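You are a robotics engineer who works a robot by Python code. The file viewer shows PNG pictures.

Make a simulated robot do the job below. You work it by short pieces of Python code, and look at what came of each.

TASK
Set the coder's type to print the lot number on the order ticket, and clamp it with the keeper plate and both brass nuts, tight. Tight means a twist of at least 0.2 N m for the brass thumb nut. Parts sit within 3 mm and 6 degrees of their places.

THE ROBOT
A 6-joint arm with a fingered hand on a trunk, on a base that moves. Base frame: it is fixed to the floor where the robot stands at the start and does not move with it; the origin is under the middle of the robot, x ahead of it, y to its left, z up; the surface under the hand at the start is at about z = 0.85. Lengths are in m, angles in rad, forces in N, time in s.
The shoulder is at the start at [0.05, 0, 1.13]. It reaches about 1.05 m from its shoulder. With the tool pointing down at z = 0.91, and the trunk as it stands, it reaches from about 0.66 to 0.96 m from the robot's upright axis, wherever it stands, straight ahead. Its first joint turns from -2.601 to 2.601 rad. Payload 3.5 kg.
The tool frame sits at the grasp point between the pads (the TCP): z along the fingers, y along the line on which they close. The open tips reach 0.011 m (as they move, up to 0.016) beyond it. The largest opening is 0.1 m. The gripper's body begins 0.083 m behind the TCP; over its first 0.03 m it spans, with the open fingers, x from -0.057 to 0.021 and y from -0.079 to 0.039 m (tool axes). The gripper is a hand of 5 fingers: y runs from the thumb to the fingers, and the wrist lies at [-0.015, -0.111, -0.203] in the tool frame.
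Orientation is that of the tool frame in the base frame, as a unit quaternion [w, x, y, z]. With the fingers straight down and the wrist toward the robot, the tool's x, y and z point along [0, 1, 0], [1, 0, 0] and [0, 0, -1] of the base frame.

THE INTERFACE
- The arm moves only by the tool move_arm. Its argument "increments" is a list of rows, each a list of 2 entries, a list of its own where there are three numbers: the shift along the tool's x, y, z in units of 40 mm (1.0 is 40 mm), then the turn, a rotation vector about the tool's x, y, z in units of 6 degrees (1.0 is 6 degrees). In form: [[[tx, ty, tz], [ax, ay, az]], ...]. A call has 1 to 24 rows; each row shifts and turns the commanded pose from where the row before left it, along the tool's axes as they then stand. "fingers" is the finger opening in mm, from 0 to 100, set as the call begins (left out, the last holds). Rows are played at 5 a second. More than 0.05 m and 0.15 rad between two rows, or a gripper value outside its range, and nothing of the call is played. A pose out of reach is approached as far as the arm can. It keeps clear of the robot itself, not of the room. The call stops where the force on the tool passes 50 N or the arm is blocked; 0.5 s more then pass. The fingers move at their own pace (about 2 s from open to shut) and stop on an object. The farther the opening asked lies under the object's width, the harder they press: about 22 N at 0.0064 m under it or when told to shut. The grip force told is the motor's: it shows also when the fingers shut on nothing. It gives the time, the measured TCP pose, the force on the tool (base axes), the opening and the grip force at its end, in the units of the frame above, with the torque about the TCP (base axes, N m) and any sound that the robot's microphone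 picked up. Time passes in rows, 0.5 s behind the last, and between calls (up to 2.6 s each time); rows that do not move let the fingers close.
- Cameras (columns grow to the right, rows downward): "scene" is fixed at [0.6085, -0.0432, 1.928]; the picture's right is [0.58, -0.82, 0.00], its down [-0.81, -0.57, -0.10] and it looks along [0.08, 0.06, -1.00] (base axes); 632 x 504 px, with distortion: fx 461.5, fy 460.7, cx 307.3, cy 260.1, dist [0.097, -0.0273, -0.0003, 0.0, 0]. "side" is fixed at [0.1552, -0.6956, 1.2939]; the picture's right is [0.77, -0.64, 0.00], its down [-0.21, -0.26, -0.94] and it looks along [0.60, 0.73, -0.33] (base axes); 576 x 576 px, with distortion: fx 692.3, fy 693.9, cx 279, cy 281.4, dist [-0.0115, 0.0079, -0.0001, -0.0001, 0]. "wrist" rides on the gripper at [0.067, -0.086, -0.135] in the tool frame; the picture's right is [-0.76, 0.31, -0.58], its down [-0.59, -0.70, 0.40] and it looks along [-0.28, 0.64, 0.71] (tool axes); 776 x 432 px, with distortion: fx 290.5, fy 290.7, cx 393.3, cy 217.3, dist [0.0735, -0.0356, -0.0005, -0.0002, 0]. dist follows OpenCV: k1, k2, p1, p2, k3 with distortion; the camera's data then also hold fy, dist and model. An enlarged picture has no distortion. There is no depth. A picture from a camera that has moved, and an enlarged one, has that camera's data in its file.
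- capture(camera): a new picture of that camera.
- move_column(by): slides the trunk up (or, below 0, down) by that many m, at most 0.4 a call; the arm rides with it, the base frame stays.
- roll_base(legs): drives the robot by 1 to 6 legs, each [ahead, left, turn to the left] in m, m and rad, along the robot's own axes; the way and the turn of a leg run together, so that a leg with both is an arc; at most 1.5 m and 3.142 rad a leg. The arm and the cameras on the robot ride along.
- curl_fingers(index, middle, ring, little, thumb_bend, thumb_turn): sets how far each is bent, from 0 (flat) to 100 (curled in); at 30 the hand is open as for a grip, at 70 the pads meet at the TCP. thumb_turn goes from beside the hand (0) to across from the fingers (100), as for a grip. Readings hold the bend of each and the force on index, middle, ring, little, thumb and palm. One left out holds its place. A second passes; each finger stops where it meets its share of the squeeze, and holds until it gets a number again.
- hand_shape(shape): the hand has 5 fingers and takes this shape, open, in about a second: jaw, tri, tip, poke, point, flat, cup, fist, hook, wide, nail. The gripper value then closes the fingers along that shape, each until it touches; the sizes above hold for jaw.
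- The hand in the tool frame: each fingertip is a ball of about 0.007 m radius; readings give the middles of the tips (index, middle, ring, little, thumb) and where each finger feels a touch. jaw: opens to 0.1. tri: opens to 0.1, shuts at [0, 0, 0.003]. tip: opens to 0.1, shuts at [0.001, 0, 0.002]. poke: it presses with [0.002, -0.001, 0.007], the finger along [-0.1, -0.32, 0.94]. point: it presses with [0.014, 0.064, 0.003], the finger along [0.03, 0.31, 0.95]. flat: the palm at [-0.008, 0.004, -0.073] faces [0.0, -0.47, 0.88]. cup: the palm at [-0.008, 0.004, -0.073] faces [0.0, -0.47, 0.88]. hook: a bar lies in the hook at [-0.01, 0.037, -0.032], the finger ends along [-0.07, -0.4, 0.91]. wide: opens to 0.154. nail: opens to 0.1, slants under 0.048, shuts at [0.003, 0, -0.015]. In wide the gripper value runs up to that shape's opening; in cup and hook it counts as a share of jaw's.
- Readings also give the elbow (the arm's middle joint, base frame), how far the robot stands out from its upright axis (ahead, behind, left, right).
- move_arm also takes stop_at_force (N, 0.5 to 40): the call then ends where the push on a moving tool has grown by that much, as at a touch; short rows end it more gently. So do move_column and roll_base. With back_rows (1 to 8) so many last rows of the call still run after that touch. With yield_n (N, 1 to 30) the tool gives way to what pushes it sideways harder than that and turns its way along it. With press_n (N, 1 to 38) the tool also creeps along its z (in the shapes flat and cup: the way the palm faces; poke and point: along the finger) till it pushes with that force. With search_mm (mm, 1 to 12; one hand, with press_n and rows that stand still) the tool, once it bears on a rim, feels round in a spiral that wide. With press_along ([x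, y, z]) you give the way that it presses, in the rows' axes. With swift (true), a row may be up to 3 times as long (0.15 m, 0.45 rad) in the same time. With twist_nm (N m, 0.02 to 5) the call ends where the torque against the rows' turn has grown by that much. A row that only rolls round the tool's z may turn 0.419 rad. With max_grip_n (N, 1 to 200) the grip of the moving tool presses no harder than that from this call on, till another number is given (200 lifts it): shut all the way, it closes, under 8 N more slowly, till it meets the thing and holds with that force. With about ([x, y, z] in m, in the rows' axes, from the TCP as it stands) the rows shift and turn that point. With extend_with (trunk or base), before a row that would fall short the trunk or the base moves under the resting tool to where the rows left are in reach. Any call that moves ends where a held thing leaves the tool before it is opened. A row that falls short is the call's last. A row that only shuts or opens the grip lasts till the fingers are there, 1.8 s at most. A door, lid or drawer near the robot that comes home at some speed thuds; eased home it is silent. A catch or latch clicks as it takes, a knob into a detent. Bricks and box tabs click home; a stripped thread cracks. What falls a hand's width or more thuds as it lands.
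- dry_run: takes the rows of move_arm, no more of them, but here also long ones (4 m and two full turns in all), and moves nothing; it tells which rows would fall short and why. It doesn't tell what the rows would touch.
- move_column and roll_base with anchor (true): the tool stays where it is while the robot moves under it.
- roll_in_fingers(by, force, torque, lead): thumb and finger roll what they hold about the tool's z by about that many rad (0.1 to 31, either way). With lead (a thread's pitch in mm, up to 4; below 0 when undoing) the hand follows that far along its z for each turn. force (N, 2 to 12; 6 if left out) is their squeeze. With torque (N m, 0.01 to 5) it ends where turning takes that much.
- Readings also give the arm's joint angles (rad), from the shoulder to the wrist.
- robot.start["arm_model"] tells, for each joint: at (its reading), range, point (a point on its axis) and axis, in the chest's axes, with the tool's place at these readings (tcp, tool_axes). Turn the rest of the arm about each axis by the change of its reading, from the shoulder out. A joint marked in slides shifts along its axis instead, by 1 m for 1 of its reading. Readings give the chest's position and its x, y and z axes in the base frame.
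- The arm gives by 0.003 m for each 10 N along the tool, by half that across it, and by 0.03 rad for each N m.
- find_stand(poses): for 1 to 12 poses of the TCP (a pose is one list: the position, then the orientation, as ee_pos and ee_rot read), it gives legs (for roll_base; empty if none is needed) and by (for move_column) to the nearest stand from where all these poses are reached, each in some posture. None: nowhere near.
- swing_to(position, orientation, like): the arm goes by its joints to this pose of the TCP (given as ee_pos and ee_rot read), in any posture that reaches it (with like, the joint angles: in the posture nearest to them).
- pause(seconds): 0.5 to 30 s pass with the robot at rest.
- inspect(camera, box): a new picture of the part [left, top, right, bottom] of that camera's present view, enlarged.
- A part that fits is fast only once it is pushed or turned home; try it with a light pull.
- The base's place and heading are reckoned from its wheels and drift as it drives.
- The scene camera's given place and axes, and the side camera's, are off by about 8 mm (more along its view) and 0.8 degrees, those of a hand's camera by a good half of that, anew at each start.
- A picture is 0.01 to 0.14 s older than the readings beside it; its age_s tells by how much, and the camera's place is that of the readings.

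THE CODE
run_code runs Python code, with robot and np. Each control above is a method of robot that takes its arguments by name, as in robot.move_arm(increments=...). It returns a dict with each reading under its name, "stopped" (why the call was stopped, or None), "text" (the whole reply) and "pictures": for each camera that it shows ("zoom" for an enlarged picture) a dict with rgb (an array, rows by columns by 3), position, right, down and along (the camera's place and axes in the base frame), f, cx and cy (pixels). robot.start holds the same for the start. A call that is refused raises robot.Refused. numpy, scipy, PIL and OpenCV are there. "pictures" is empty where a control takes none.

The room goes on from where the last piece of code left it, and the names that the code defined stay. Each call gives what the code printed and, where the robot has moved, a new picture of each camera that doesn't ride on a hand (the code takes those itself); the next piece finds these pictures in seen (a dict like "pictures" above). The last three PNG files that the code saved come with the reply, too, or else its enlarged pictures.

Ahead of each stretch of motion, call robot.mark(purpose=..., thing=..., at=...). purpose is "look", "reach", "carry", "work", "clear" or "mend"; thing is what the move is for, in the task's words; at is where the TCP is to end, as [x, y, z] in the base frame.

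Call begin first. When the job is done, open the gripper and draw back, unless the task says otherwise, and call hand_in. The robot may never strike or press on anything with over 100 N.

Request:
begin()

```text
The code runs in /workdir/runs/start0.
time_s: 0.0
ee_pos: [0.6669, -0.3245, 1.1618]
ee_rot: [0.0, 0.707, 0.707, 0.0]
ft_force: [0.2, -0.4, 0.0]
wrist_torque: [-0.01, 0.01, -0.01]
opening: 0.0999
gripper_force: 0.1
shape: jaw
bend: [30.0, 30.0, 30.0, 30.0, 30.0, 98.0]
finger forces: [0.0, 0.1, 0.0, 0.0, 0.0, 0.0]
fingertips: [[0.0058, 0.0547, -0.0004], [-0.0114, 0.057, 0.0044], [-0.0275, 0.057, 0.0005], [-0.0432, 0.0527, -0.0206], [0.0002, -0.058, 0.0031]]
joint angles: [0.59, 1.937, 0.0, 0.173, 0.347, -1.389, -0.557]
elbow: [0.4778, -0.2888, 1.3304]
trunk travel left (down, up): [-0.625, 0.085]
robot x, y, heading: [-0.0009, 0.0024, -0.002]
stands out: [0.738, 0.31, 0.31, 0.391]
chest position: [-0.0001, 0.0008, 1.1295]
chest axes: [[1.0, 0.0, 0.0007], [0.0, 1.0, 0.0001], [-0.0007, -0.0001, 1.0]]
at 0 s; pictures: scene, side
```

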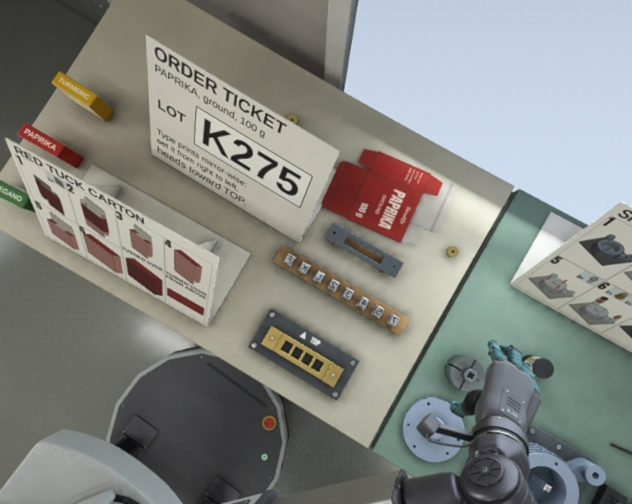

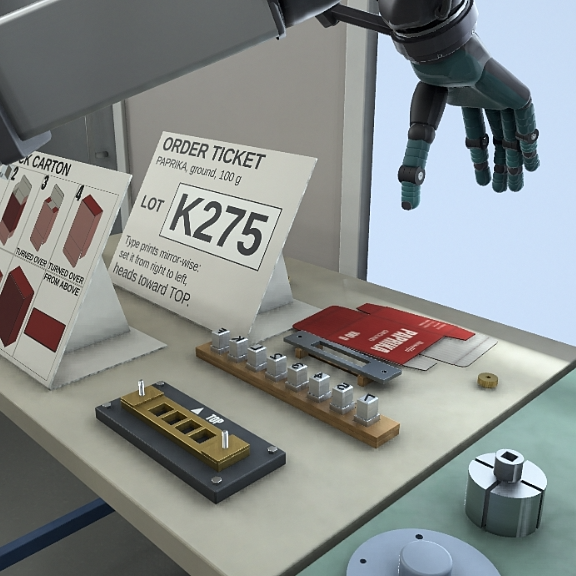

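```python
import numpy as np, cv2
from PIL import Image
print(robot.start.keys())
print(robot.start['arm_model'])
for k,v in robot.start['pictures'].items():
    print(k,{a:b for a,b in v.items() if a!='rgb'})
Z={}
def zoom(cam,box,name):
    r=robot.inspect(camera=cam,box=box)
    p=r['pictures']['zoom']; Z[name]=p
    Image.fromarray(p['rgb']).save(name+'.png')
    print(name,p['rgb'].shape,{a:b for a,b in p.items() if a!='rgb'})
    return p
zoom('scene',[245,300,365,405],'s_chase')
zoom('scene',[270,235,415,345],'s_rack')
zoom('scene',[315,205,470,290],'s_keeper')
```

```text
dict_keys(['stopped', 'text', 'time_s', 'ee_pos', 'ee_rot', 'ft_force', 'wrist_torque', 'opening', 'gripper_force', 'shape', 'bend', 'finger forces', 'fingertips', 'joint angles', 'elbow', 'trunk travel left (down, up)', 'robot x, y, heading', 'stands out', 'chest position', 'chest axes', 'pictures', 'arm_model'])
{'at': [0.59027, 1.93766, 0.0, 0.17349, 0.34732, -1.38963, -0.55641], 'range': [[-2.56563, 2.56563], [0.66323, 2.40855], [0.0, 0.0], [0.0, 0.33161], [-2.86234, 2.86234], [-2.00713, 2.00713], [-3.00197, 3.00197]], 'point': [[0.0507, 0.0001, -0.1297], [0.0508, 0.0001, 0.0003], [0.3301, -0.1869, 0.1292], [0.4802, -0.2874, 0.1985], [0.4802, -0.2874, 0.1985], [0.5577, -0.3394, 0.2343], [0.5968, -0.3394, 0.1824]], 'axis': [[-0.0007, -0.0001, -1.0], [-0.5566, -0.8308, 0.0005], [0.0, 0.0, 0.0], [0.7758, -0.5195, 0.3581], [0.7758, -0.5195, 0.3581], [-0.4222, -0.8492, -0.3173], [0.6011, -0.0002, -0.7992]], 'slides': [False, False, False, True, False, False, False], 'tcp': [0.6688, -0.3244, 0.0313], 'tool_axes': [[0.0001, 1.0, -0.0002], [1.0, -0.0001, -0.0009], [-0.0009, -0.0002, -1.0]]}
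scene {'position': array([ 0.6085, -0.0432,  1.928 ]), 'right': array([ 0.5753, -0.818 ,  0.    ]), 'down': array([-0.8141, -0.5726, -0.0965]), 'along': array([ 0.079 ,  0.0555, -0.9953]), 'f': 461.5, 'cx': 307.3, 'cy': 260.1, 'fy': 460.7, 'dist': array([ 0.097 , -0.0273, -0.0003,  0.    ,  0.    ]), 'model': 'radial', 'age_s': 0.036}
wrist {'position': array([ 0.5822, -0.2582,  1.2973]), 'right': array([ 0.3048, -0.7576,  0.5771]), 'down': array([-0.7044, -0.5872, -0.3987]), 'along': array([ 0.641 , -0.2851, -0.7126]), 'f': 290.5, 'cx': 393.3, 'cy': 217.3, 'fy': 290.7, 'dist': array([ 0.0735, -0.0356, -0.0005, -0.0002,  0.    ]), 'model': 'radial', 'age_s': 0.031}
side {'position': array([ 0.1552, -0.6956,  1.2939]), 'right': array([ 0.7721, -0.6355,  0.    ]), 'down': array([-0.2108, -0.2561, -0.9434]), 'along': array([ 0.5995,  0.7284, -0.3317]), 'f': 692.3, 'cx': 279.0, 'cy': 281.4, 'fy': 693.9, 'dist': array([-0.0115,  0.0079, -0.0001, -0.0001,  0.    ]), 'model': 'radial', 'age_s': 0.043}
s_chase (504, 632, 3) {'position': array([ 0.6085, -0.0432,  1.928 ]), 'right': array([ 0.5753, -0.818 ,  0.    ]), 'down': array([-0.8141, -0.5726, -0.0965]), 'along': array([ 0.079 ,  0.0555, -0.9953]), 'f': 2238.5, 'cx': 327.1, 'cy': -193.5, 'age_s': 0.036}
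s_rack (504, 632, 3) {'position': array([ 0.6085, -0.0432,  1.928 ]), 'right': array([ 0.5753, -0.818 ,  0.    ]), 'down': array([-0.8141, -0.5726, -0.0965]), 'along': array([ 0.079 ,  0.0555, -0.9953]), 'f': 2019.6, 'cx': 163.1, 'cy': 121.5, 'age_s': 0.036}
s_keeper (504, 632, 3) {'position': array([ 0.6085, -0.0432,  1.928 ]), 'right': array([ 0.5753, -0.818 ,  0.    ]), 'down': array([-0.8141, -0.5726, -0.0965]), 'along': array([ 0.079 ,  0.0555, -0.9953]), 'f': 1903.7, 'cx': -31.7, 'cy': 304.0, 'age_s': 0.036}
at 0 s; pictures: s_chase.png, s_rack.png, s_keeper.png
```

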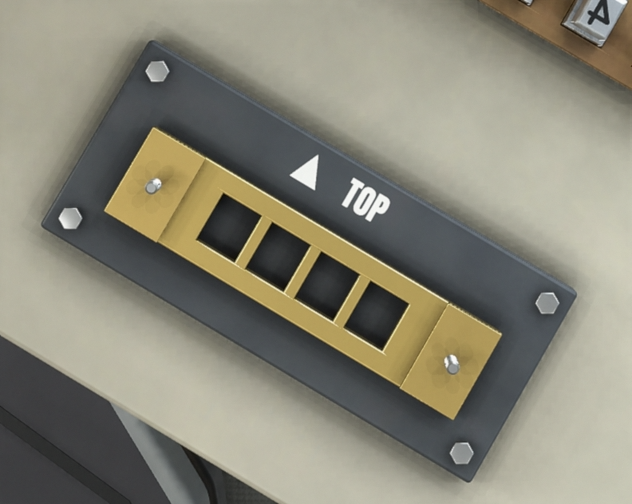

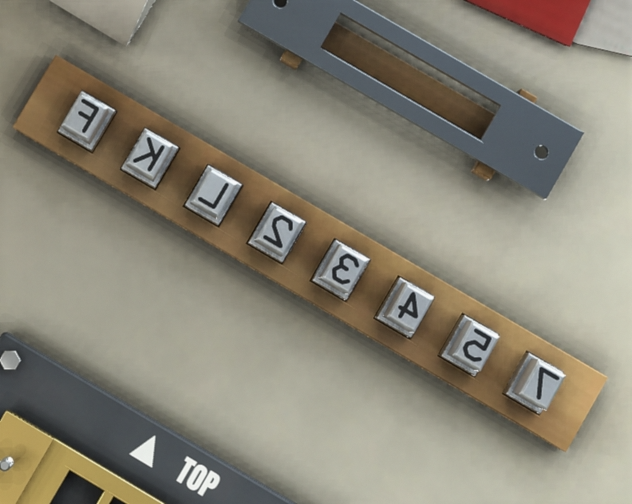

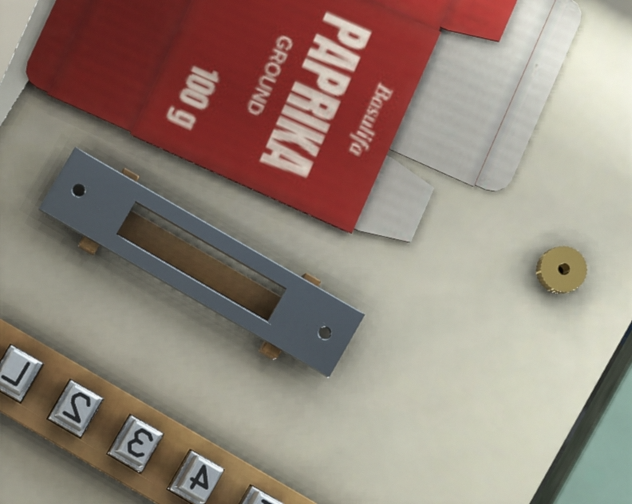

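```python
zoom('side',[90,365,290,510],'d_chase')
zoom('side',[190,315,410,455],'d_rack')
zoom('scene',[250,85,335,155],'s_nut2')
```

```text
d_chase (576, 576, 3) {'position': array([ 0.1552, -0.6956,  1.2939]), 'right': array([ 0.7721, -0.6355,  0.    ]), 'down': array([-0.2108, -0.2561, -0.9434]), 'along': array([ 0.5995,  0.7284, -0.3317]), 'f': 1990.2, 'cx': 544.2, 'cy': -160.6, 'age_s': 0.043}
d_rack (576, 576, 3) {'position': array([ 0.1552, -0.6956,  1.2939]), 'right': array([ 0.7721, -0.6355,  0.    ]), 'down': array([-0.2108, -0.2561, -0.9434]), 'along': array([ 0.5995,  0.7284, -0.3317]), 'f': 1810.9, 'cx': 232.9, 'cy': 17.3, 'age_s': 0.043}
s_nut2 (504, 632, 3) {'position': array([ 0.6085, -0.0432,  1.928 ]), 'right': array([ 0.5753, -0.818 ,  0.    ]), 'down': array([-0.8141, -0.5726, -0.0965]), 'along': array([ 0.079 ,  0.0555, -0.9953]), 'f': 3400.0, 'cx': 424.1, 'cy': 1275.0, 'age_s': 0.036}
at 0 s; pictures: d_chase.png, d_rack.png, s_nut2.png
```

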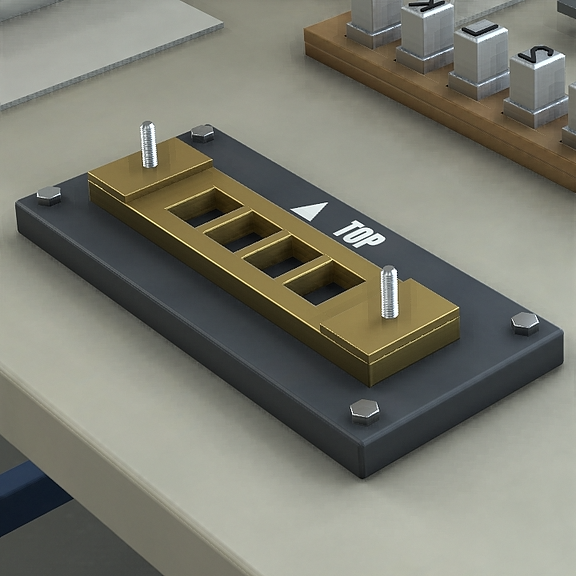

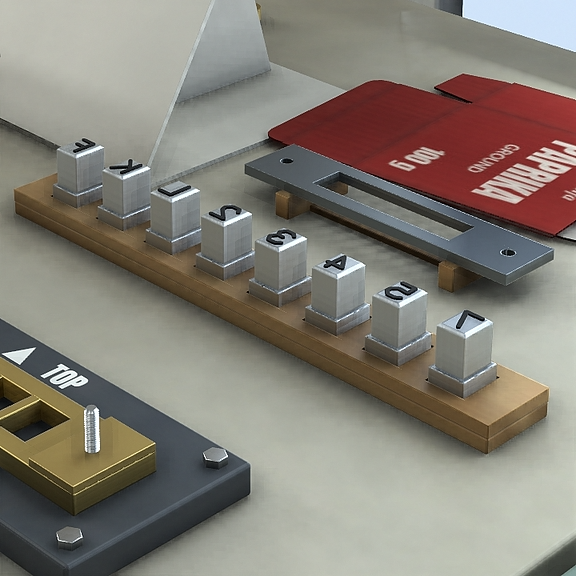

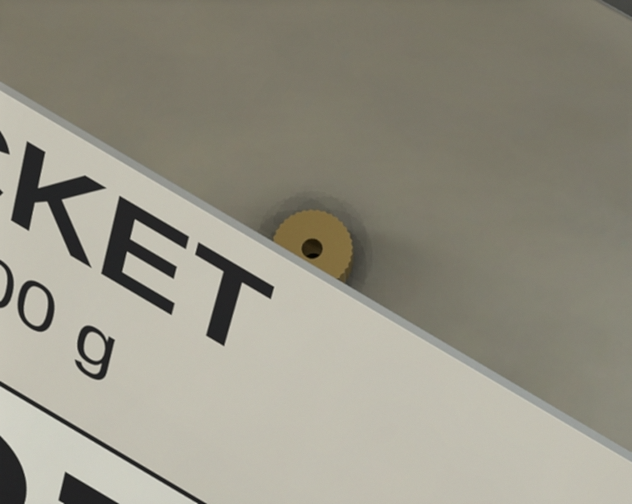

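```python
zoom('side',[280,310,410,400],'d_keeper')
zoom('side',[440,340,540,420],'d_nut')
zoom('side',[105,120,325,345],'d_ticket')
```

```text
d_keeper (576, 576, 3) {'position': array([ 0.1552, -0.6956,  1.2939]), 'right': array([ 0.7721, -0.6355,  0.    ]), 'down': array([-0.2108, -0.2561, -0.9434]), 'along': array([ 0.5995,  0.7284, -0.3317]), 'f': 3065.8, 'cx': -4.5, 'cy': -37.4, 'age_s': 0.043}
d_nut (576, 576, 3) {'position': array([ 0.1552, -0.6956,  1.2939]), 'right': array([ 0.7721, -0.6355,  0.    ]), 'down': array([-0.2108, -0.2561, -0.9434]), 'along': array([ 0.5995,  0.7284, -0.3317]), 'f': 3969.0, 'cx': -923.6, 'cy': -277.1, 'age_s': 0.043}
d_ticket (576, 576, 3) {'position': array([ 0.1552, -0.6956,  1.2939]), 'right': array([ 0.7721, -0.6355,  0.    ]), 'down': array([-0.2108, -0.2561, -0.9434]), 'along': array([ 0.5995,  0.7284, -0.3317]), 'f': 1774.6, 'cx': 452.1, 'cy': 413.0, 'age_s': 0.043}
at 0 s; pictures: d_keeper.png, d_nut.png, d_ticket.png
```

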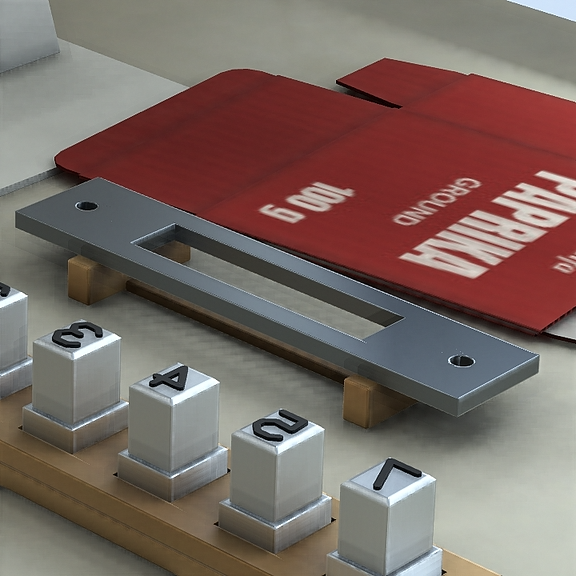

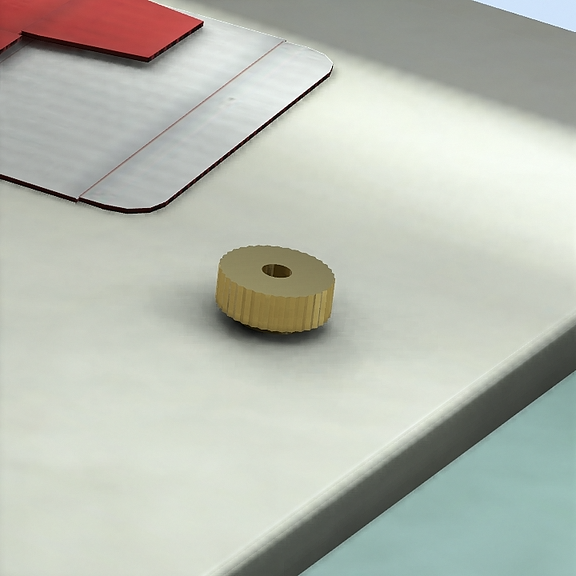

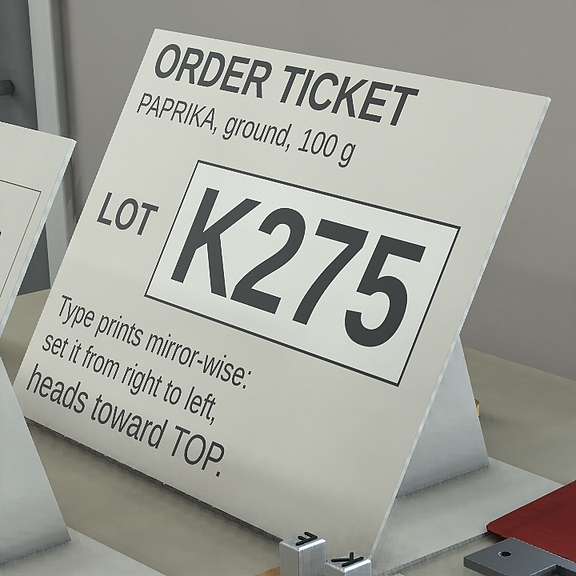

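```python
zoom('scene',[278,240,358,304],'s_rackA')
zoom('scene',[335,275,415,339],'s_rackB')
zoom('scene',[130,20,360,260],'s_ticket')
```

```text
s_rackA (504, 632, 3) {'position': array([ 0.6085, -0.0432,  1.928 ]), 'right': array([ 0.5753, -0.818 ,  0.    ]), 'down': array([-0.8141, -0.5726, -0.0965]), 'along': array([ 0.079 ,  0.0555, -0.9953]), 'f': 3635.8, 'cx': 232.0, 'cy': 158.2, 'age_s': 0.036}
s_rackB (504, 632, 3) {'position': array([ 0.6085, -0.0432,  1.928 ]), 'right': array([ 0.5753, -0.818 ,  0.    ]), 'down': array([-0.8141, -0.5726, -0.0965]), 'along': array([ 0.079 ,  0.0555, -0.9953]), 'f': 3640.4, 'cx': -215.5, 'cy': -117.2, 'age_s': 0.036}
s_ticket (504, 632, 3) {'position': array([ 0.6085, -0.0432,  1.928 ]), 'right': array([ 0.5753, -0.818 ,  0.    ]), 'down': array([-0.8141, -0.5726, -0.0965]), 'along': array([ 0.079 ,  0.0555, -0.9953]), 'f': 991.8, 'cx': 447.3, 'cy': 504.4, 'age_s': 0.036}
at 0 s; pictures: s_rackA.png, s_rackB.png, s_ticket.png
```

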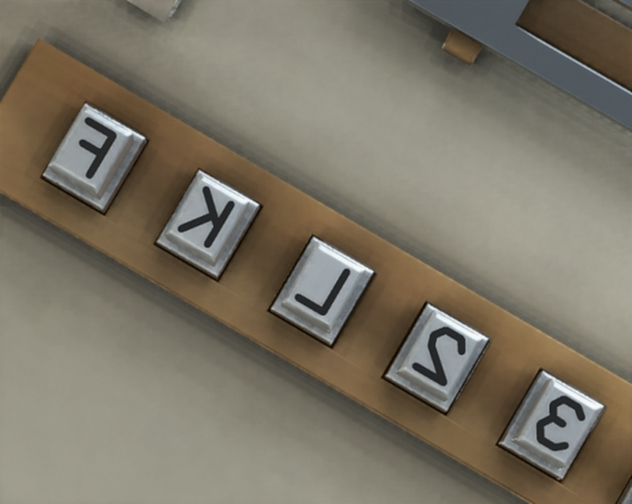

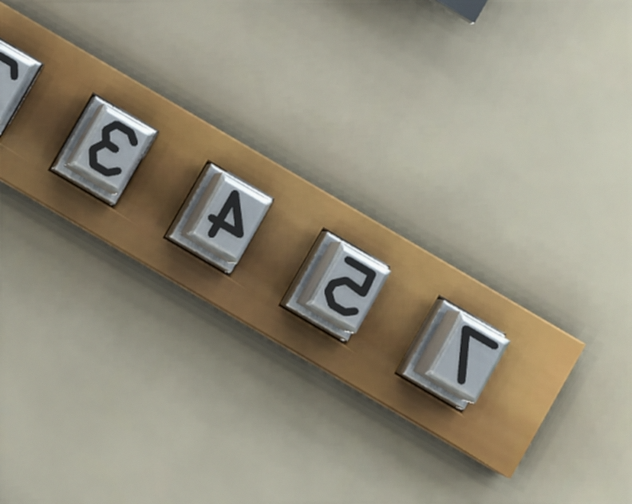

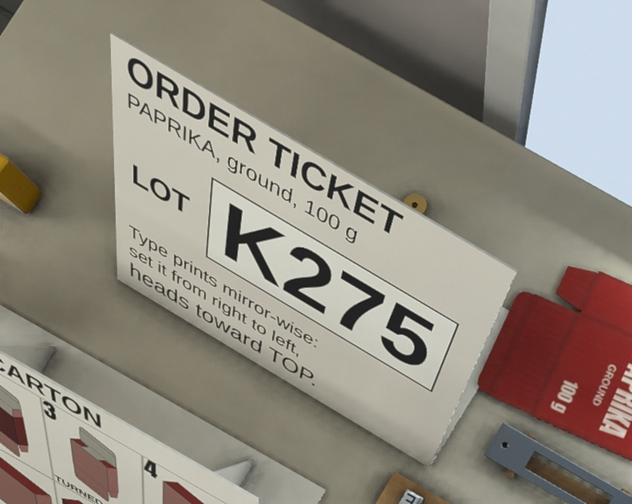

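```python
from scipy.spatial.transform import Rotation as Rot
np.set_printoptions(precision=4,suppress=True,linewidth=160)
def ray(p,u,v):
    if 'dist' in p and p.get('dist') is not None:
        K=np.array([[p['f'],0,p['cx']],[0,p.get('fy',p['f']),p['cy']],[0,0,1]])
        x,y=cv2.undistortPoints(np.array([[[u,v]]],float),K,np.array(p['dist']))[0,0]
    else:
        x=(u-p['cx'])/p['f']; y=(v-p['cy'])/p['f']
    d=np.array(p['along'])+x*np.array(p['right'])+y*np.array(p['down'])
    return np.array(p['position']),d/np.linalg.norm(d)
def onz(p,u,v,z):
    o,d=ray(p,u,v); return o+d*(z-o[2])/d[2]
def tri(*obs):
    A=np.zeros((3,3));b=np.zeros(3);rs=[]
    for p,u,v in obs:
        o,d=ray(p,u,v); M=np.eye(3)-np.outer(d,d);A+=M;b+=M@o;rs.append((o,M))
    X=np.linalg.solve(A,b)
    return X,[round(float(np.linalg.norm(M@(X-o))),4) for o,M in rs]
def proj(p,X):
    X=np.atleast_2d(X)-np.array(p['position'])
    x=X@np.array(p['right']);y=X@np.array(p['down']);z=X@np.array(p['along'])
    x=x/z;y=y/z
    if 'dist' in p and p.get('dist') is not None:
        k1,k2,p1,p2,k3=p['dist'];r2=x*x+y*y;s=1+k1*r2+k2*r2**2+k3*r2**3
        x,y=x*s+2*p1*x*y+p2*(r2+2*x*x),y*s+p1*(r2+2*y*y)+2*p2*x*y
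    return np.stack([p['f']*x+p['cx'],p.get('fy',p['f'])*y+p['cy']],1)
pts={
'boltFL':(('s_chase',157,71),('d_chase',202,130)),
'boltNL':(('s_chase',70,218),('d_chase',49,192)),
'boltFR':(('s_chase',547,303),('d_chase',525,319)),
'boltNR':(('s_chase',461,453),('d_chase',365,408)),
'studLtop':(('s_chase',152,187),('d_chase',148,123)),
'studRtop':(('s_chase',453,367),('d_chase',390,268)),
'brassNL':(('s_chase',105,211),('d_chase',88,174)),
'brassNR':(('s_chase',454,419),('d_chase',370,355)),
'brassFR':(('s_chase',502,334),('d_chase',459,308)),
'pockNL':(('s_chase',196,239),('d_chase',165,209)),
'pockFL':(('s_chase',224,191),('d_chase',215,187)),
'pockNR':(('s_chase',384,353),('d_chase',315,306)),
'pockFR':(('s_chase',411,304),('d_chase',366,280)),
'K':(('s_rackA',208,217),('d_rack',126,168)),
'2':(('s_rackA',441,355),('d_rack',227,213)),
'5':(('s_rackB',347,286),('d_rack',401,292)),
'7':(('s_rackB',469,354),('d_rack',465,322)),
'rackFR':(('s_rackB',585,343),('d_rack',548,388)),
'rackNR':(('s_rackB',511,477),('d_rack',489,424)),
'kholeL':(('s_keeper',79,190),('d_keeper',86,206)),
'kholeR':(('s_keeper',325,332),('d_keeper',461,361)),
'kNL':(('s_keeper',41,208),('d_keeper',15,211)),
'kNR':(('s_keeper',329,376),('d_keeper',459,399)),
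'kFR':(('s_keeper',364,314),('d_keeper',539,355)),
'kFL':(('s_keeper',76,148),('d_keeper',98,178)),
'nut1':(('s_keeper',563,269),('d_nut',277,271)),
'tickTL':(('s_ticket',111,34),('d_ticket',155,29)),
'tickTR':(('s_ticket',516,272),('d_ticket',547,97)),
'tickBL':(('s_ticket',118,279),('d_ticket',16,418)),
}
T={}
for k,(a,b) in pts.items():
    X,e=tri((Z[a[0]],a[1],a[2]),(Z[b[0]],b[1],b[2]));T[k]=X
    print(k,X,e)
print('nut2',onz(Z['s_nut2'],312,248,T['nut1'][2]))
print('tickBR',onz(Z['s_ticket'],431,464,0.85))
```

```text
boltFL [0.5427 0.0103 0.8788] [0.0026, 0.0026]
boltNL [0.465  0.0036 0.8784] [0.0021, 0.0021]
boltFR [ 0.5595 -0.198   0.879 ] [0.0031, 0.0031]
boltNR [ 0.4817 -0.2048  0.8785] [0.0024, 0.0024]
studLtop [ 0.5012 -0.0197  0.908 ] [0.0024, 0.0024]
studRtop [ 0.5139 -0.1757  0.908 ] [0.0025, 0.0025]
brassNL [ 0.4779 -0.008   0.8873] [0.0022, 0.0022]
brassNR [ 0.4933 -0.1919  0.8884] [0.0026, 0.0026]
brassFR [ 0.5366 -0.1878  0.888 ] [0.0032, 0.0032]
pockNL [ 0.491  -0.0494  0.8844] [0.0025, 0.0025]
pockFL [ 0.516  -0.0471  0.8846] [0.0028, 0.0028]
pockNR [ 0.4984 -0.1492  0.8852] [0.0029, 0.0029]
pockFR [ 0.5235 -0.1465  0.8852] [0.0031, 0.0031]
K [0.6693 0.012  0.903 ] [0.0036, 0.0036]
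2 [ 0.6754 -0.0642  0.9033] [0.0034, 0.0034]
5 [ 0.6851 -0.1777  0.9028] [0.0035, 0.0035]
7 [ 0.6885 -0.2156  0.9025] [0.0044, 0.0044]
rackFR [ 0.7123 -0.2456  0.8741] [0.0048, 0.0048]
rackNR [ 0.6689 -0.2498  0.875 ] [0.0042, 0.0042]
kholeL [0.7758 0.0042 0.8799] [0.0044, 0.0044]
kholeR [ 0.7888 -0.1516  0.8795] [0.0048, 0.0048]
kNL [0.7551 0.0158 0.8799] [0.0046, 0.0046]
kNR [ 0.7702 -0.1673  0.8793] [0.0044, 0.0044]
kFR [ 0.8096 -0.1637  0.8796] [0.0046, 0.0046]
kFL [0.7942 0.0191 0.88  ] [0.0044, 0.0044]
nut1 [ 0.8955 -0.2404  0.8721] [0.0054, 0.0054]
tickTL [0.8337 0.4688 1.1266] [0.0033, 0.0033]
tickTR [0.8612 0.069  1.1248] [0.0038, 0.0038]
tickBL [0.6893 0.4595 0.8571] [0.0006, 0.0006]
nut2 [0.9429 0.236  0.8721]
tickBR [0.7202 0.0571 0.85  ]
at 0 s; pictures: none, as the robot has not moved
```

```python
r=robot.capture(camera='wrist'); w=r['pictures']['wrist']; Z['w0']=w
Image.fromarray(w['rgb']).resize((1552,864),Image.LANCZOS).save('w0.png')
sc=robot.start['pictures']['scene']; sd=robot.start['pictures']['side']
Image.fromarray(sc['rgb']).resize((1264,1008),Image.LANCZOS).save('sc0.png')
Image.fromarray(sd['rgb']).resize((1152,1152),Image.LANCZOS).save('sd0.png')
for n,(u,v) in {'frontL':(0,232),'frontR':(370,447),'backR':(515,190),'backmid':(345,93),'back2':(190,3),'left1':(108,0),'left2':(30,120)}.items():
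    print(n,onz(sc,u,v,0.857))
```

```text
frontL [0.3455 0.6224 0.857 ]
frontR [ 0.4333 -0.3359  0.857 ]
backR [ 1.1045 -0.2835  0.857 ]
backmid [1.0733 0.1737 0.857 ]
back2 [1.0374 0.6006 0.857 ]
left1 [0.9288 0.7589 0.857 ]
left2 [0.591  0.7296 0.857 ]
at 0 s; pictures: w0.png, sc0.png, sd0.png
```

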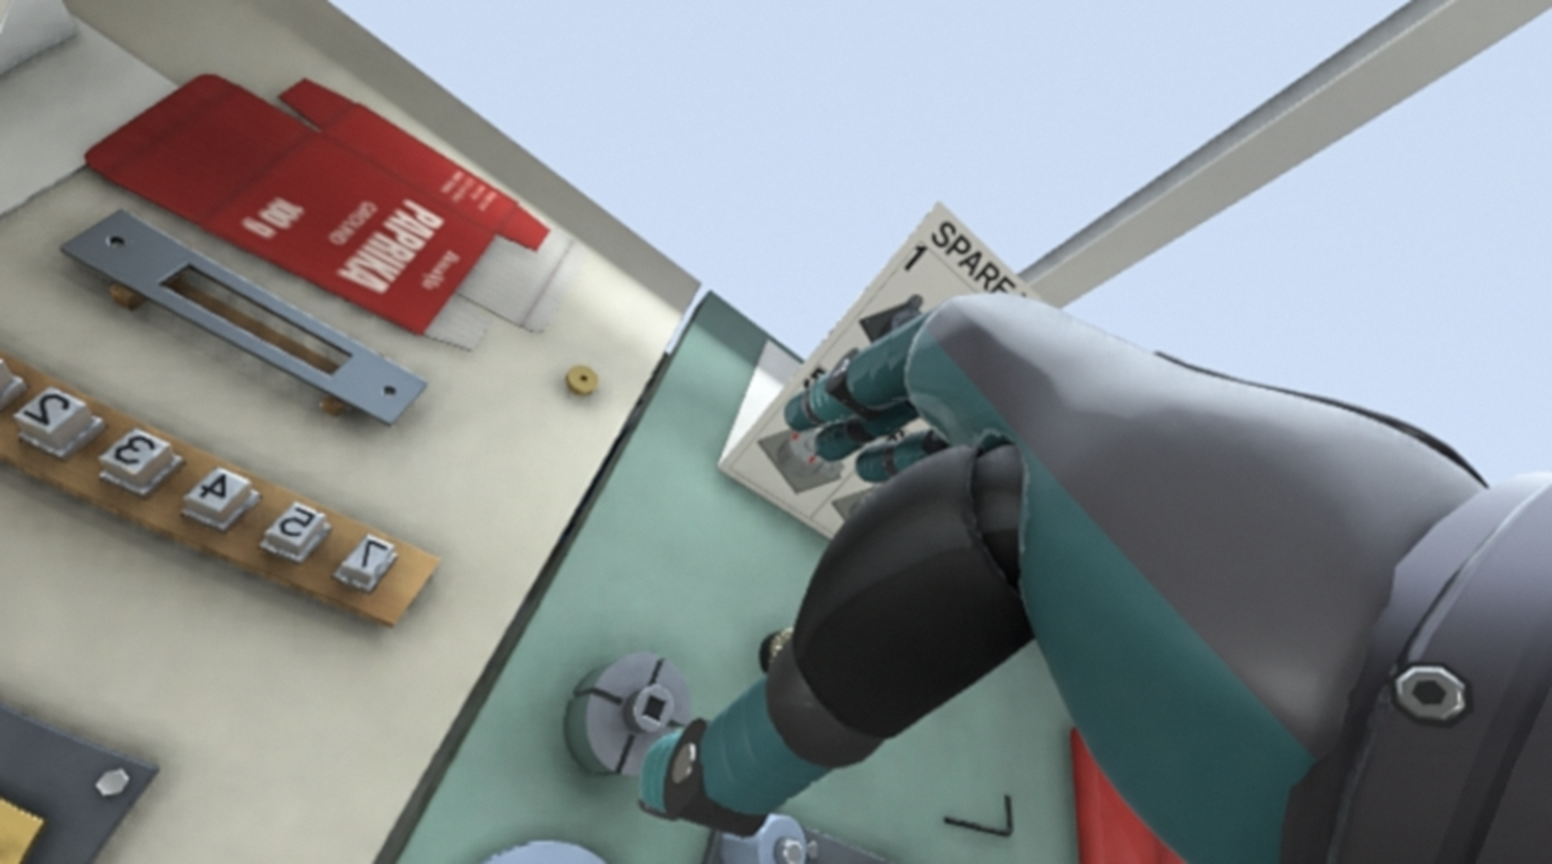

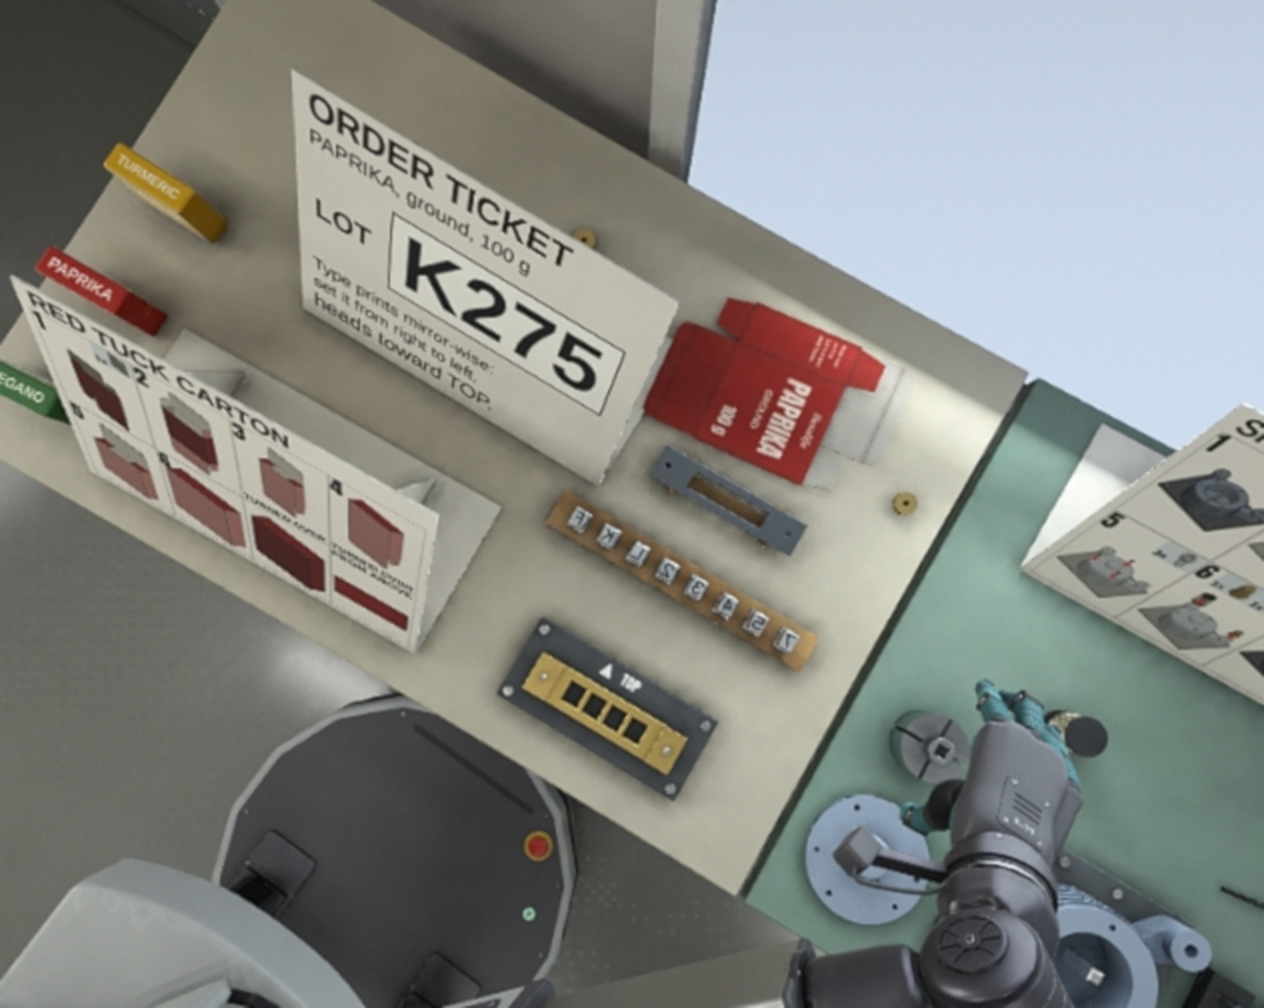

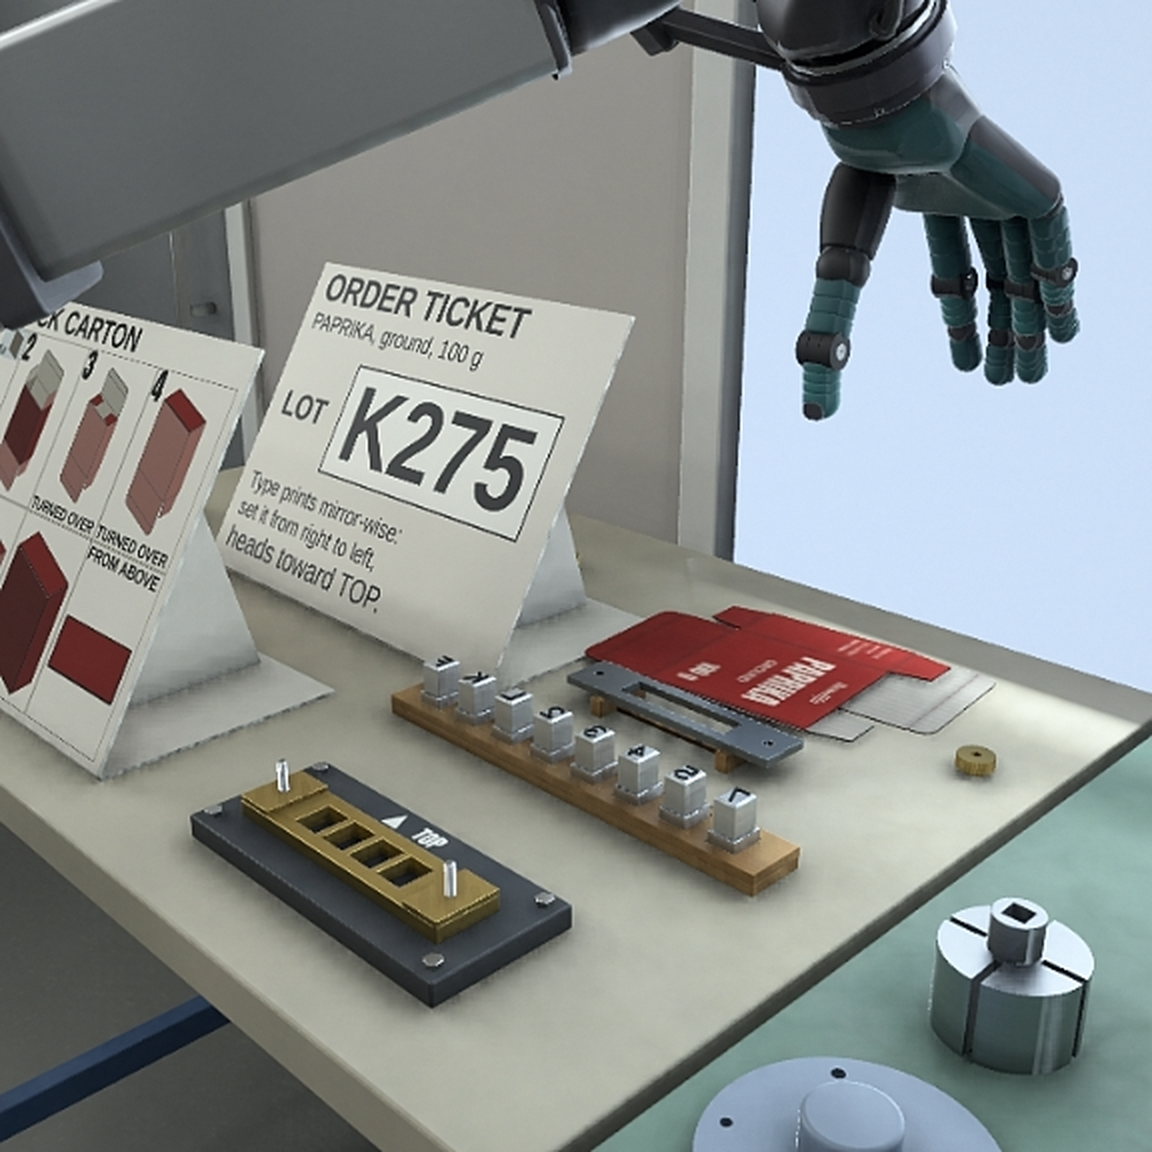

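```python
zoom('side',[380,130,560,230],'d_hand')
zoom('scene',[440,325,560,425],'s_hand')
zoom('side',[225,230,365,370],'d_stand')
print('window edge', onz(sc,357,0,1.3),onz(sc,345,90,0.9))
o,d=ray(sd,367,275); print(o,d)
o1,d1=ray(sc,357,0);o2,d2=ray(sc,345,90); n=np.cross(d1,d2)
t=(o1-o)@n/(d@n); print('wall pt',o+t*d)
```

```text
d_hand (576, 576, 3) {'position': array([ 0.1552, -0.6956,  1.2939]), 'right': array([ 0.7721, -0.6355,  0.    ]), 'down': array([-0.2108, -0.2561, -0.9434]), 'along': array([ 0.5995,  0.7284, -0.3317]), 'f': 2208.0, 'cx': -322.4, 'cy': 611.0, 'age_s': 0.043}
s_hand (504, 632, 3) {'position': array([ 0.6085, -0.0432,  1.928 ]), 'right': array([ 0.5753, -0.818 ,  0.    ]), 'down': array([-0.8141, -0.5726, -0.0965]), 'along': array([ 0.079 ,  0.0555, -0.9953]), 'f': 2353.6, 'cx': -644.0, 'cy': -323.3, 'age_s': 0.036}
d_stand (576, 576, 3) {'position': array([ 0.1552, -0.6956,  1.2939]), 'right': array([ 0.7721, -0.6355,  0.    ]), 'down': array([-0.2108, -0.2561, -0.9434]), 'along': array([ 0.5995,  0.7284, -0.3317]), 'f': 2846.8, 'cx': 222.1, 'cy': 211.4, 'age_s': 0.043}
window edge [0.9992 0.1462 1.3   ] [1.0603 0.169  0.9   ]
[ 0.1552 -0.6956  1.2939] [ 0.694   0.6448 -0.3204]
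wall pt [1.1157 0.1967 0.8505]
at 0 s; pictures: d_hand.png, s_hand.png, d_stand.png
```

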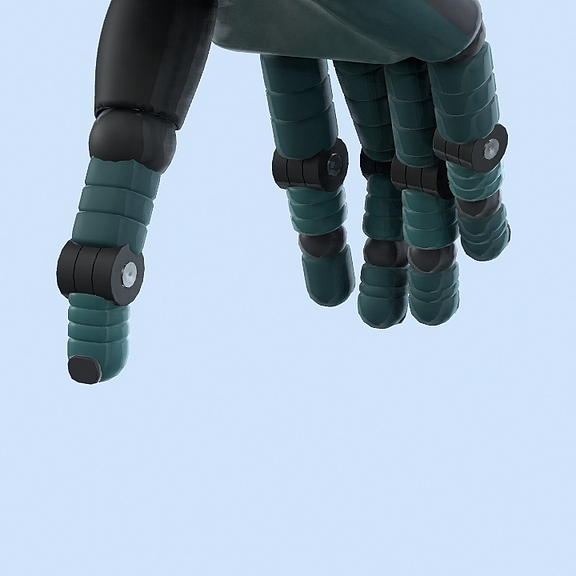

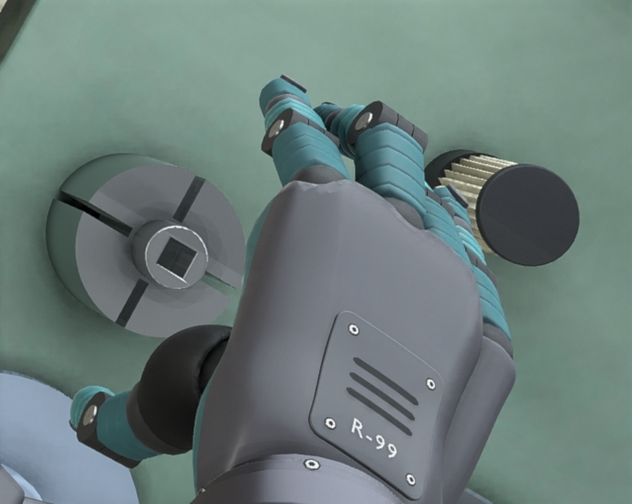

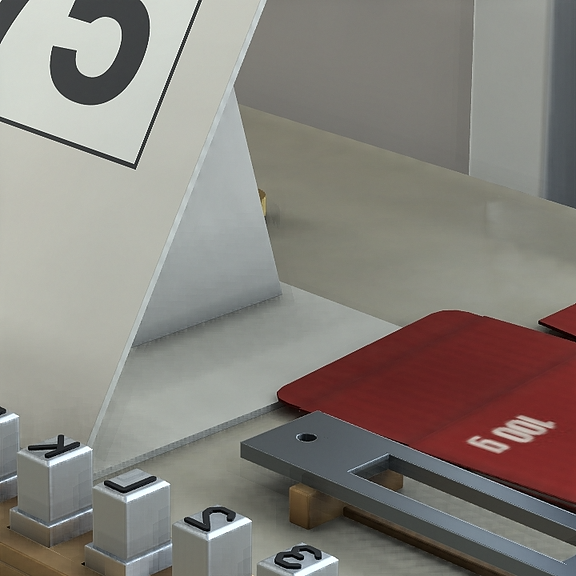

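```python
zoom('wrist',[0,90,320,320],'w_a')
zoom('wrist',[290,140,490,430],'w_hand')
zoom('scene',[0,0,200,240],'s_left')
```

```text
w_a (436, 776, 3) {'position': array([ 0.5822, -0.2582,  1.2973]), 'right': array([ 0.3048, -0.7576,  0.5771]), 'down': array([-0.7044, -0.5872, -0.3987]), 'along': array([ 0.641 , -0.2851, -0.7126]), 'f': 555.3, 'cx': 830.6, 'cy': 241.2, 'age_s': 0.031}
w_hand (436, 776, 3) {'position': array([ 0.5822, -0.2582,  1.2973]), 'right': array([ 0.3048, -0.7576,  0.5771]), 'down': array([-0.7044, -0.5872, -0.3987]), 'along': array([ 0.641 , -0.2851, -0.7126]), 'f': 446.4, 'cx': 392.9, 'cy': 118.0, 'age_s': 0.031}
s_left (504, 632, 3) {'position': array([ 0.6085, -0.0432,  1.928 ]), 'right': array([ 0.5753, -0.818 ,  0.    ]), 'down': array([-0.8141, -0.5726, -0.0965]), 'along': array([ 0.079 ,  0.0555, -0.9953]), 'f': 997.6, 'cx': 690.9, 'cy': 546.1, 'age_s': 0.036}
at 0 s; pictures: w_a.png, w_hand.png, s_left.png
```

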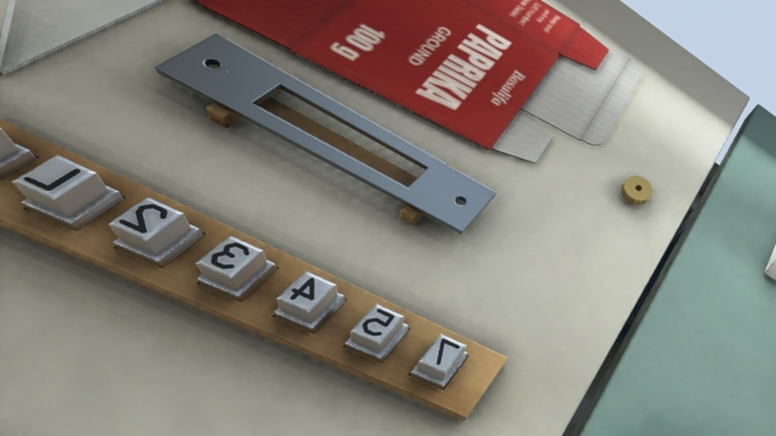

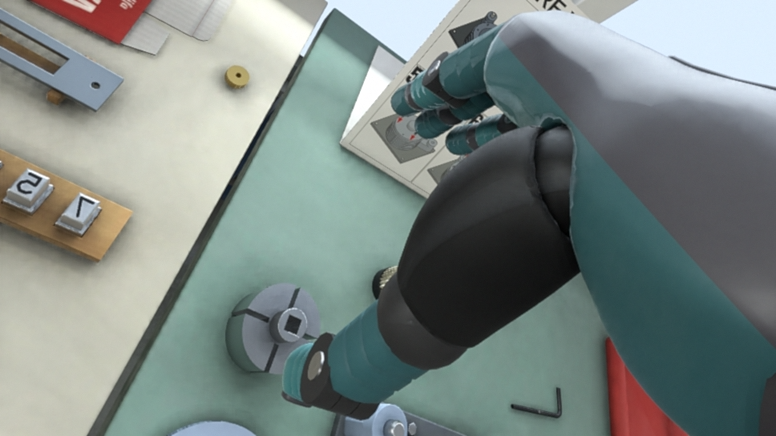

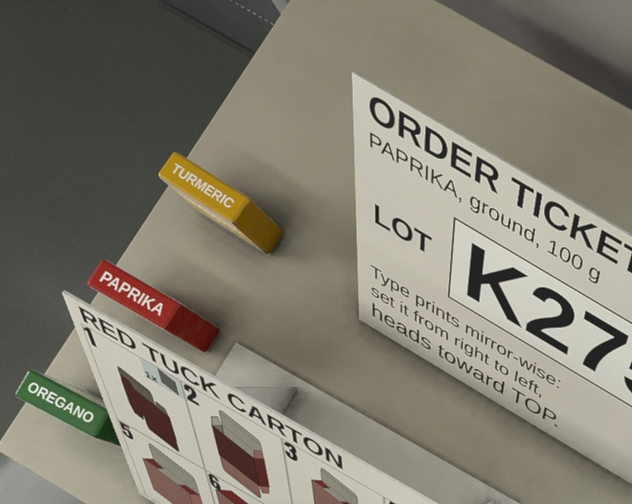

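```python
TH=np.radians(4.8)
def uv(X): return np.array([X[0]*np.cos(TH)+X[1]*np.sin(TH),-X[0]*np.sin(TH)+X[1]*np.cos(TH),X[2]])
for n,(u,v) in {'cab1':(165,2),'cab2':(255,52),'c00':(0,0),'c0m':(0,200),'c0b':(0,400),'mid':(150,170)}.items():
    X=onz(Z['s_left'],u,v,0); print(n,X,uv(X))
for u,v in [(0,240),(0,300),(0,400),(0,500),(100,300)]:
    X=onz(sc,u,v,0); print((u,v),X,uv(X))
for n,(a,b) in {'cardTR':((219,257),(132,175)),'cardBR':((208,326),(50,389)),'cardBase':((250,255),(167,345))}.items():
    X,e=tri((sc,*a),(sd,*b)); print(n,X,uv(X),e)
print('cardTL',uv(onz(Z['s_left'],63,291,1.10)))
print('turm base',uv(onz(Z['s_left'],275,253,0.857)),uv(onz(Z['s_left'],284,228,0.857)))
for z in (0.96,0.98,1.0,1.02): print(z,uv(onz(Z['s_left'],237,222,z)),uv(onz(Z['s_left'],158,176,z)))
print('strut foot',uv(onz(Z['d_stand'],281,294,0.86)),uv(onz(Z['d_stand'],134,347,0.86)), uv(onz(Z['d_stand'],400,325,0.86)))
for k in ['tickTL','tickTR','tickBL','nut1']: print(k,uv(T[k]))
zoom('side',[85,85,145,245],'d_back')
zoom('scene',[0,0,130,100],'s_cab')
zoom('side',[0,430,200,576],'d_under')
```

```text
cab1 [1.0579 1.591  0.    ] [1.1873 1.4969 0.    ]
cab2 [1.0782 1.3741 0.    ] [1.1894 1.2791 0.    ]
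c00 [0.8667 1.8705 0.    ] [1.0202 1.7914 0.    ]
c0m [0.5343 1.6019 0.    ] [0.6665 1.5515 0.    ]
c0b [0.2151 1.3438 0.    ] [0.3268 1.3211 0.    ]
mid [0.7573 1.3942 0.    ] [0.8713 1.3259 0.    ]
(0, 240) [0.1092 1.1345 0.    ] [0.2037 1.1214 0.    ]
(0, 300) [-0.0813  0.9817  0.    ] [0.0012 0.985  0.    ]
(0, 400) [-0.3834  0.7321  0.    ] [-0.3208  0.7617  0.    ]
(0, 500) [-0.6649  0.4927 -0.    ] [-0.6213  0.5466 -0.    ]
(100, 300) [0.1397 0.663  0.    ] [0.1947 0.649  0.    ]
cardTR [0.5864 0.1322 1.122 ] [0.5954 0.0827 1.122 ] [0.0019, 0.0019]
cardBR [0.4378 0.1152 0.8618] [0.4459 0.0781 0.8618] [0.0021, 0.0021]
cardBase [0.6245 0.1326 0.8644] [0.6334 0.0799 0.8644] [0.0022, 0.0022]
cardTL [0.5902 0.5207 1.1   ]
turm base [0.7416 0.5221 0.857 ] [0.7709 0.529  0.857 ]
0.96 [0.7361 0.5133 0.96  ] [0.7364 0.6085 0.96  ]
0.98 [0.7333 0.5007 0.98  ] [0.7336 0.5939 0.98  ]
1.0 [0.7306 0.4882 1.    ] [0.7308 0.5794 1.    ]
1.02 [0.7278 0.4757 1.02  ] [0.7281 0.5649 1.02  ]
strut foot [0.9018 0.0846 0.86  ] [0.8167 0.0841 0.86  ] [0.9116 0.0253 0.86  ]
tickTL [0.87   0.3974 1.1266]
tickTR [ 0.8639 -0.0033  1.1248]
tickBL [0.7254 0.4002 0.8571]
nut1 [ 0.8723 -0.3145  0.8721]
d_back (576, 576, 3) {'position': array([ 0.1552, -0.6956,  1.2939]), 'right': array([ 0.7721, -0.6355,  0.    ]), 'down': array([-0.2108, -0.2561, -0.9434]), 'along': array([ 0.5995,  0.7284, -0.3317]), 'f': 2493.5, 'cx': 879.2, 'cy': 706.9, 'age_s': 0.043}
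s_cab (504, 632, 3) {'position': array([ 0.6085, -0.0432,  1.928 ]), 'right': array([ 0.5753, -0.818 ,  0.    ]), 'down': array([-0.8141, -0.5726, -0.0965]), 'along': array([ 0.079 ,  0.0555, -0.9953]), 'f': 2359.9, 'cx': 1506.2, 'cy': 1287.2, 'age_s': 0.036}
d_under (576, 576, 3) {'position': array([ 0.1552, -0.6956,  1.2939]), 'right': array([ 0.7721, -0.6355,  0.    ]), 'down': array([-0.2108, -0.2561, -0.9434]), 'along': array([ 0.5995,  0.7284, -0.3317]), 'f': 1986.1, 'cx': 802.7, 'cy': -285.2, 'age_s': 0.043}
at 0 s; pictures: d_back.png, s_cab.png, d_under.png
```

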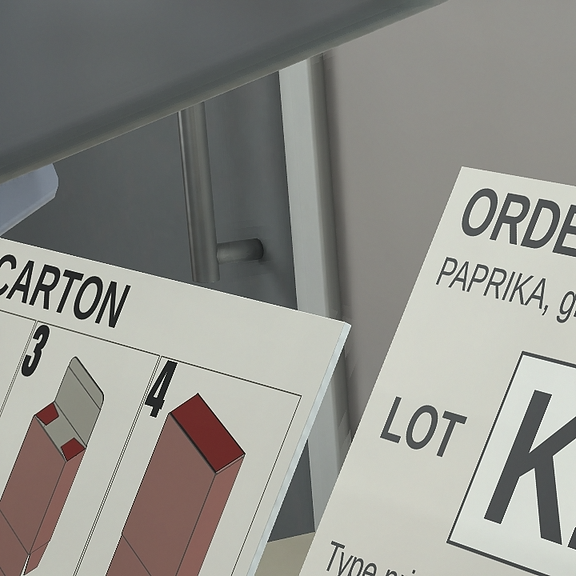

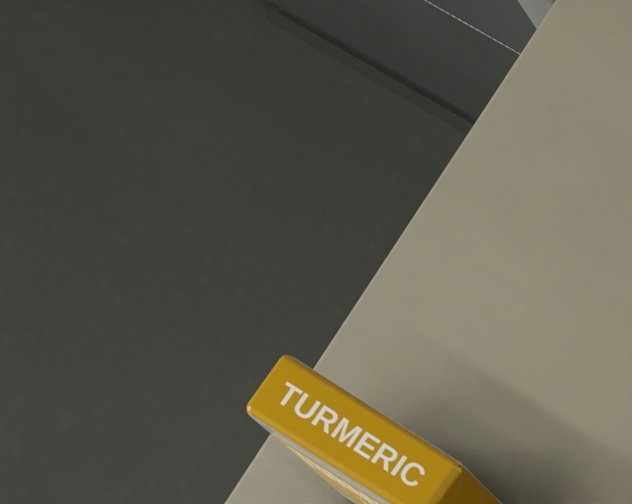

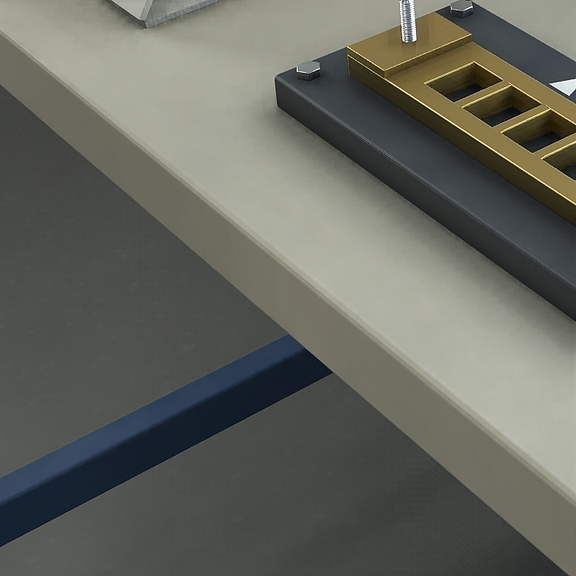

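```python
from scipy.optimize import least_squares
S0=robot.start
def RQ(q): return Rot.from_quat([q[1],q[2],q[3],q[0]]).as_matrix()
def tips_world(r): return np.array(r['ee_pos'])+np.array(r['fingertips'])@RQ(r['ee_rot']).T
tw=tips_world(S0)
for n in ['d_hand','s_hand','w_hand']:
    print(n,proj(Z[n],tw).round(1).tolist())
for k,uvp in {'kholeL':(212,64),'kholeR':(460,201),'kNL':(156,67),'kNR':(462,231),'kFR':(496,194),'kFL':(217,34),'nut1':(637,188),'rackFR':(506,357),'rackNR':(466,417)}.items():
    print(k,uvp,proj(Z['w_a'],T[k]).round(1))
zoom('wrist',[370,180,500,253],'w_f')
zoom('wrist',[280,350,410,423],'w_t')
```

```text
d_hand [[341.6, 303.3], [394.6, 327.5], [444.9, 323.2], [495.1, 259.5], [107.5, 373.5]]
s_hand [[260.3, 111.3], [303.3, 135.2], [350.3, 165.6], [413.7, 214.0], [78.2, 413.6]]
w_hand [[415.7, 98.6], [437.6, 121.3], [467.3, 137.7], [522.8, 147.6], [320.8, 367.4]]
kholeL (212, 64) [[220.9  42.5]]
kholeR (460, 201) [[470.9 183.4]]
kNL (156, 67) [[164.8  45.6]]
kNR (462, 231) [[472.9 214.1]]
kFR (496, 194) [[506.1 175.6]]
kFL (217, 34) [[225.   12.6]]
nut1 (637, 188) [[648.7 172.6]]
rackFR (506, 357) [[518.8 342.6]]
rackNR (466, 417) [[479.9 401.8]]
w_f (436, 776, 3) {'position': array([ 0.5822, -0.2582,  1.2973]), 'right': array([ 0.3048, -0.7576,  0.5771]), 'down': array([-0.7044, -0.5872, -0.3987]), 'along': array([ 0.641 , -0.2851, -0.7126]), 'f': 1741.2, 'cx': 140.6, 'cy': 222.8, 'age_s': 0.031}
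w_t (436, 776, 3) {'position': array([ 0.5822, -0.2582,  1.2973]), 'right': array([ 0.3048, -0.7576,  0.5771]), 'down': array([-0.7044, -0.5872, -0.3987]), 'along': array([ 0.641 , -0.2851, -0.7126]), 'f': 1767.8, 'cx': 675.5, 'cy': -787.2, 'age_s': 0.031}
at 0 s; pictures: w_f.png, w_t.png
```

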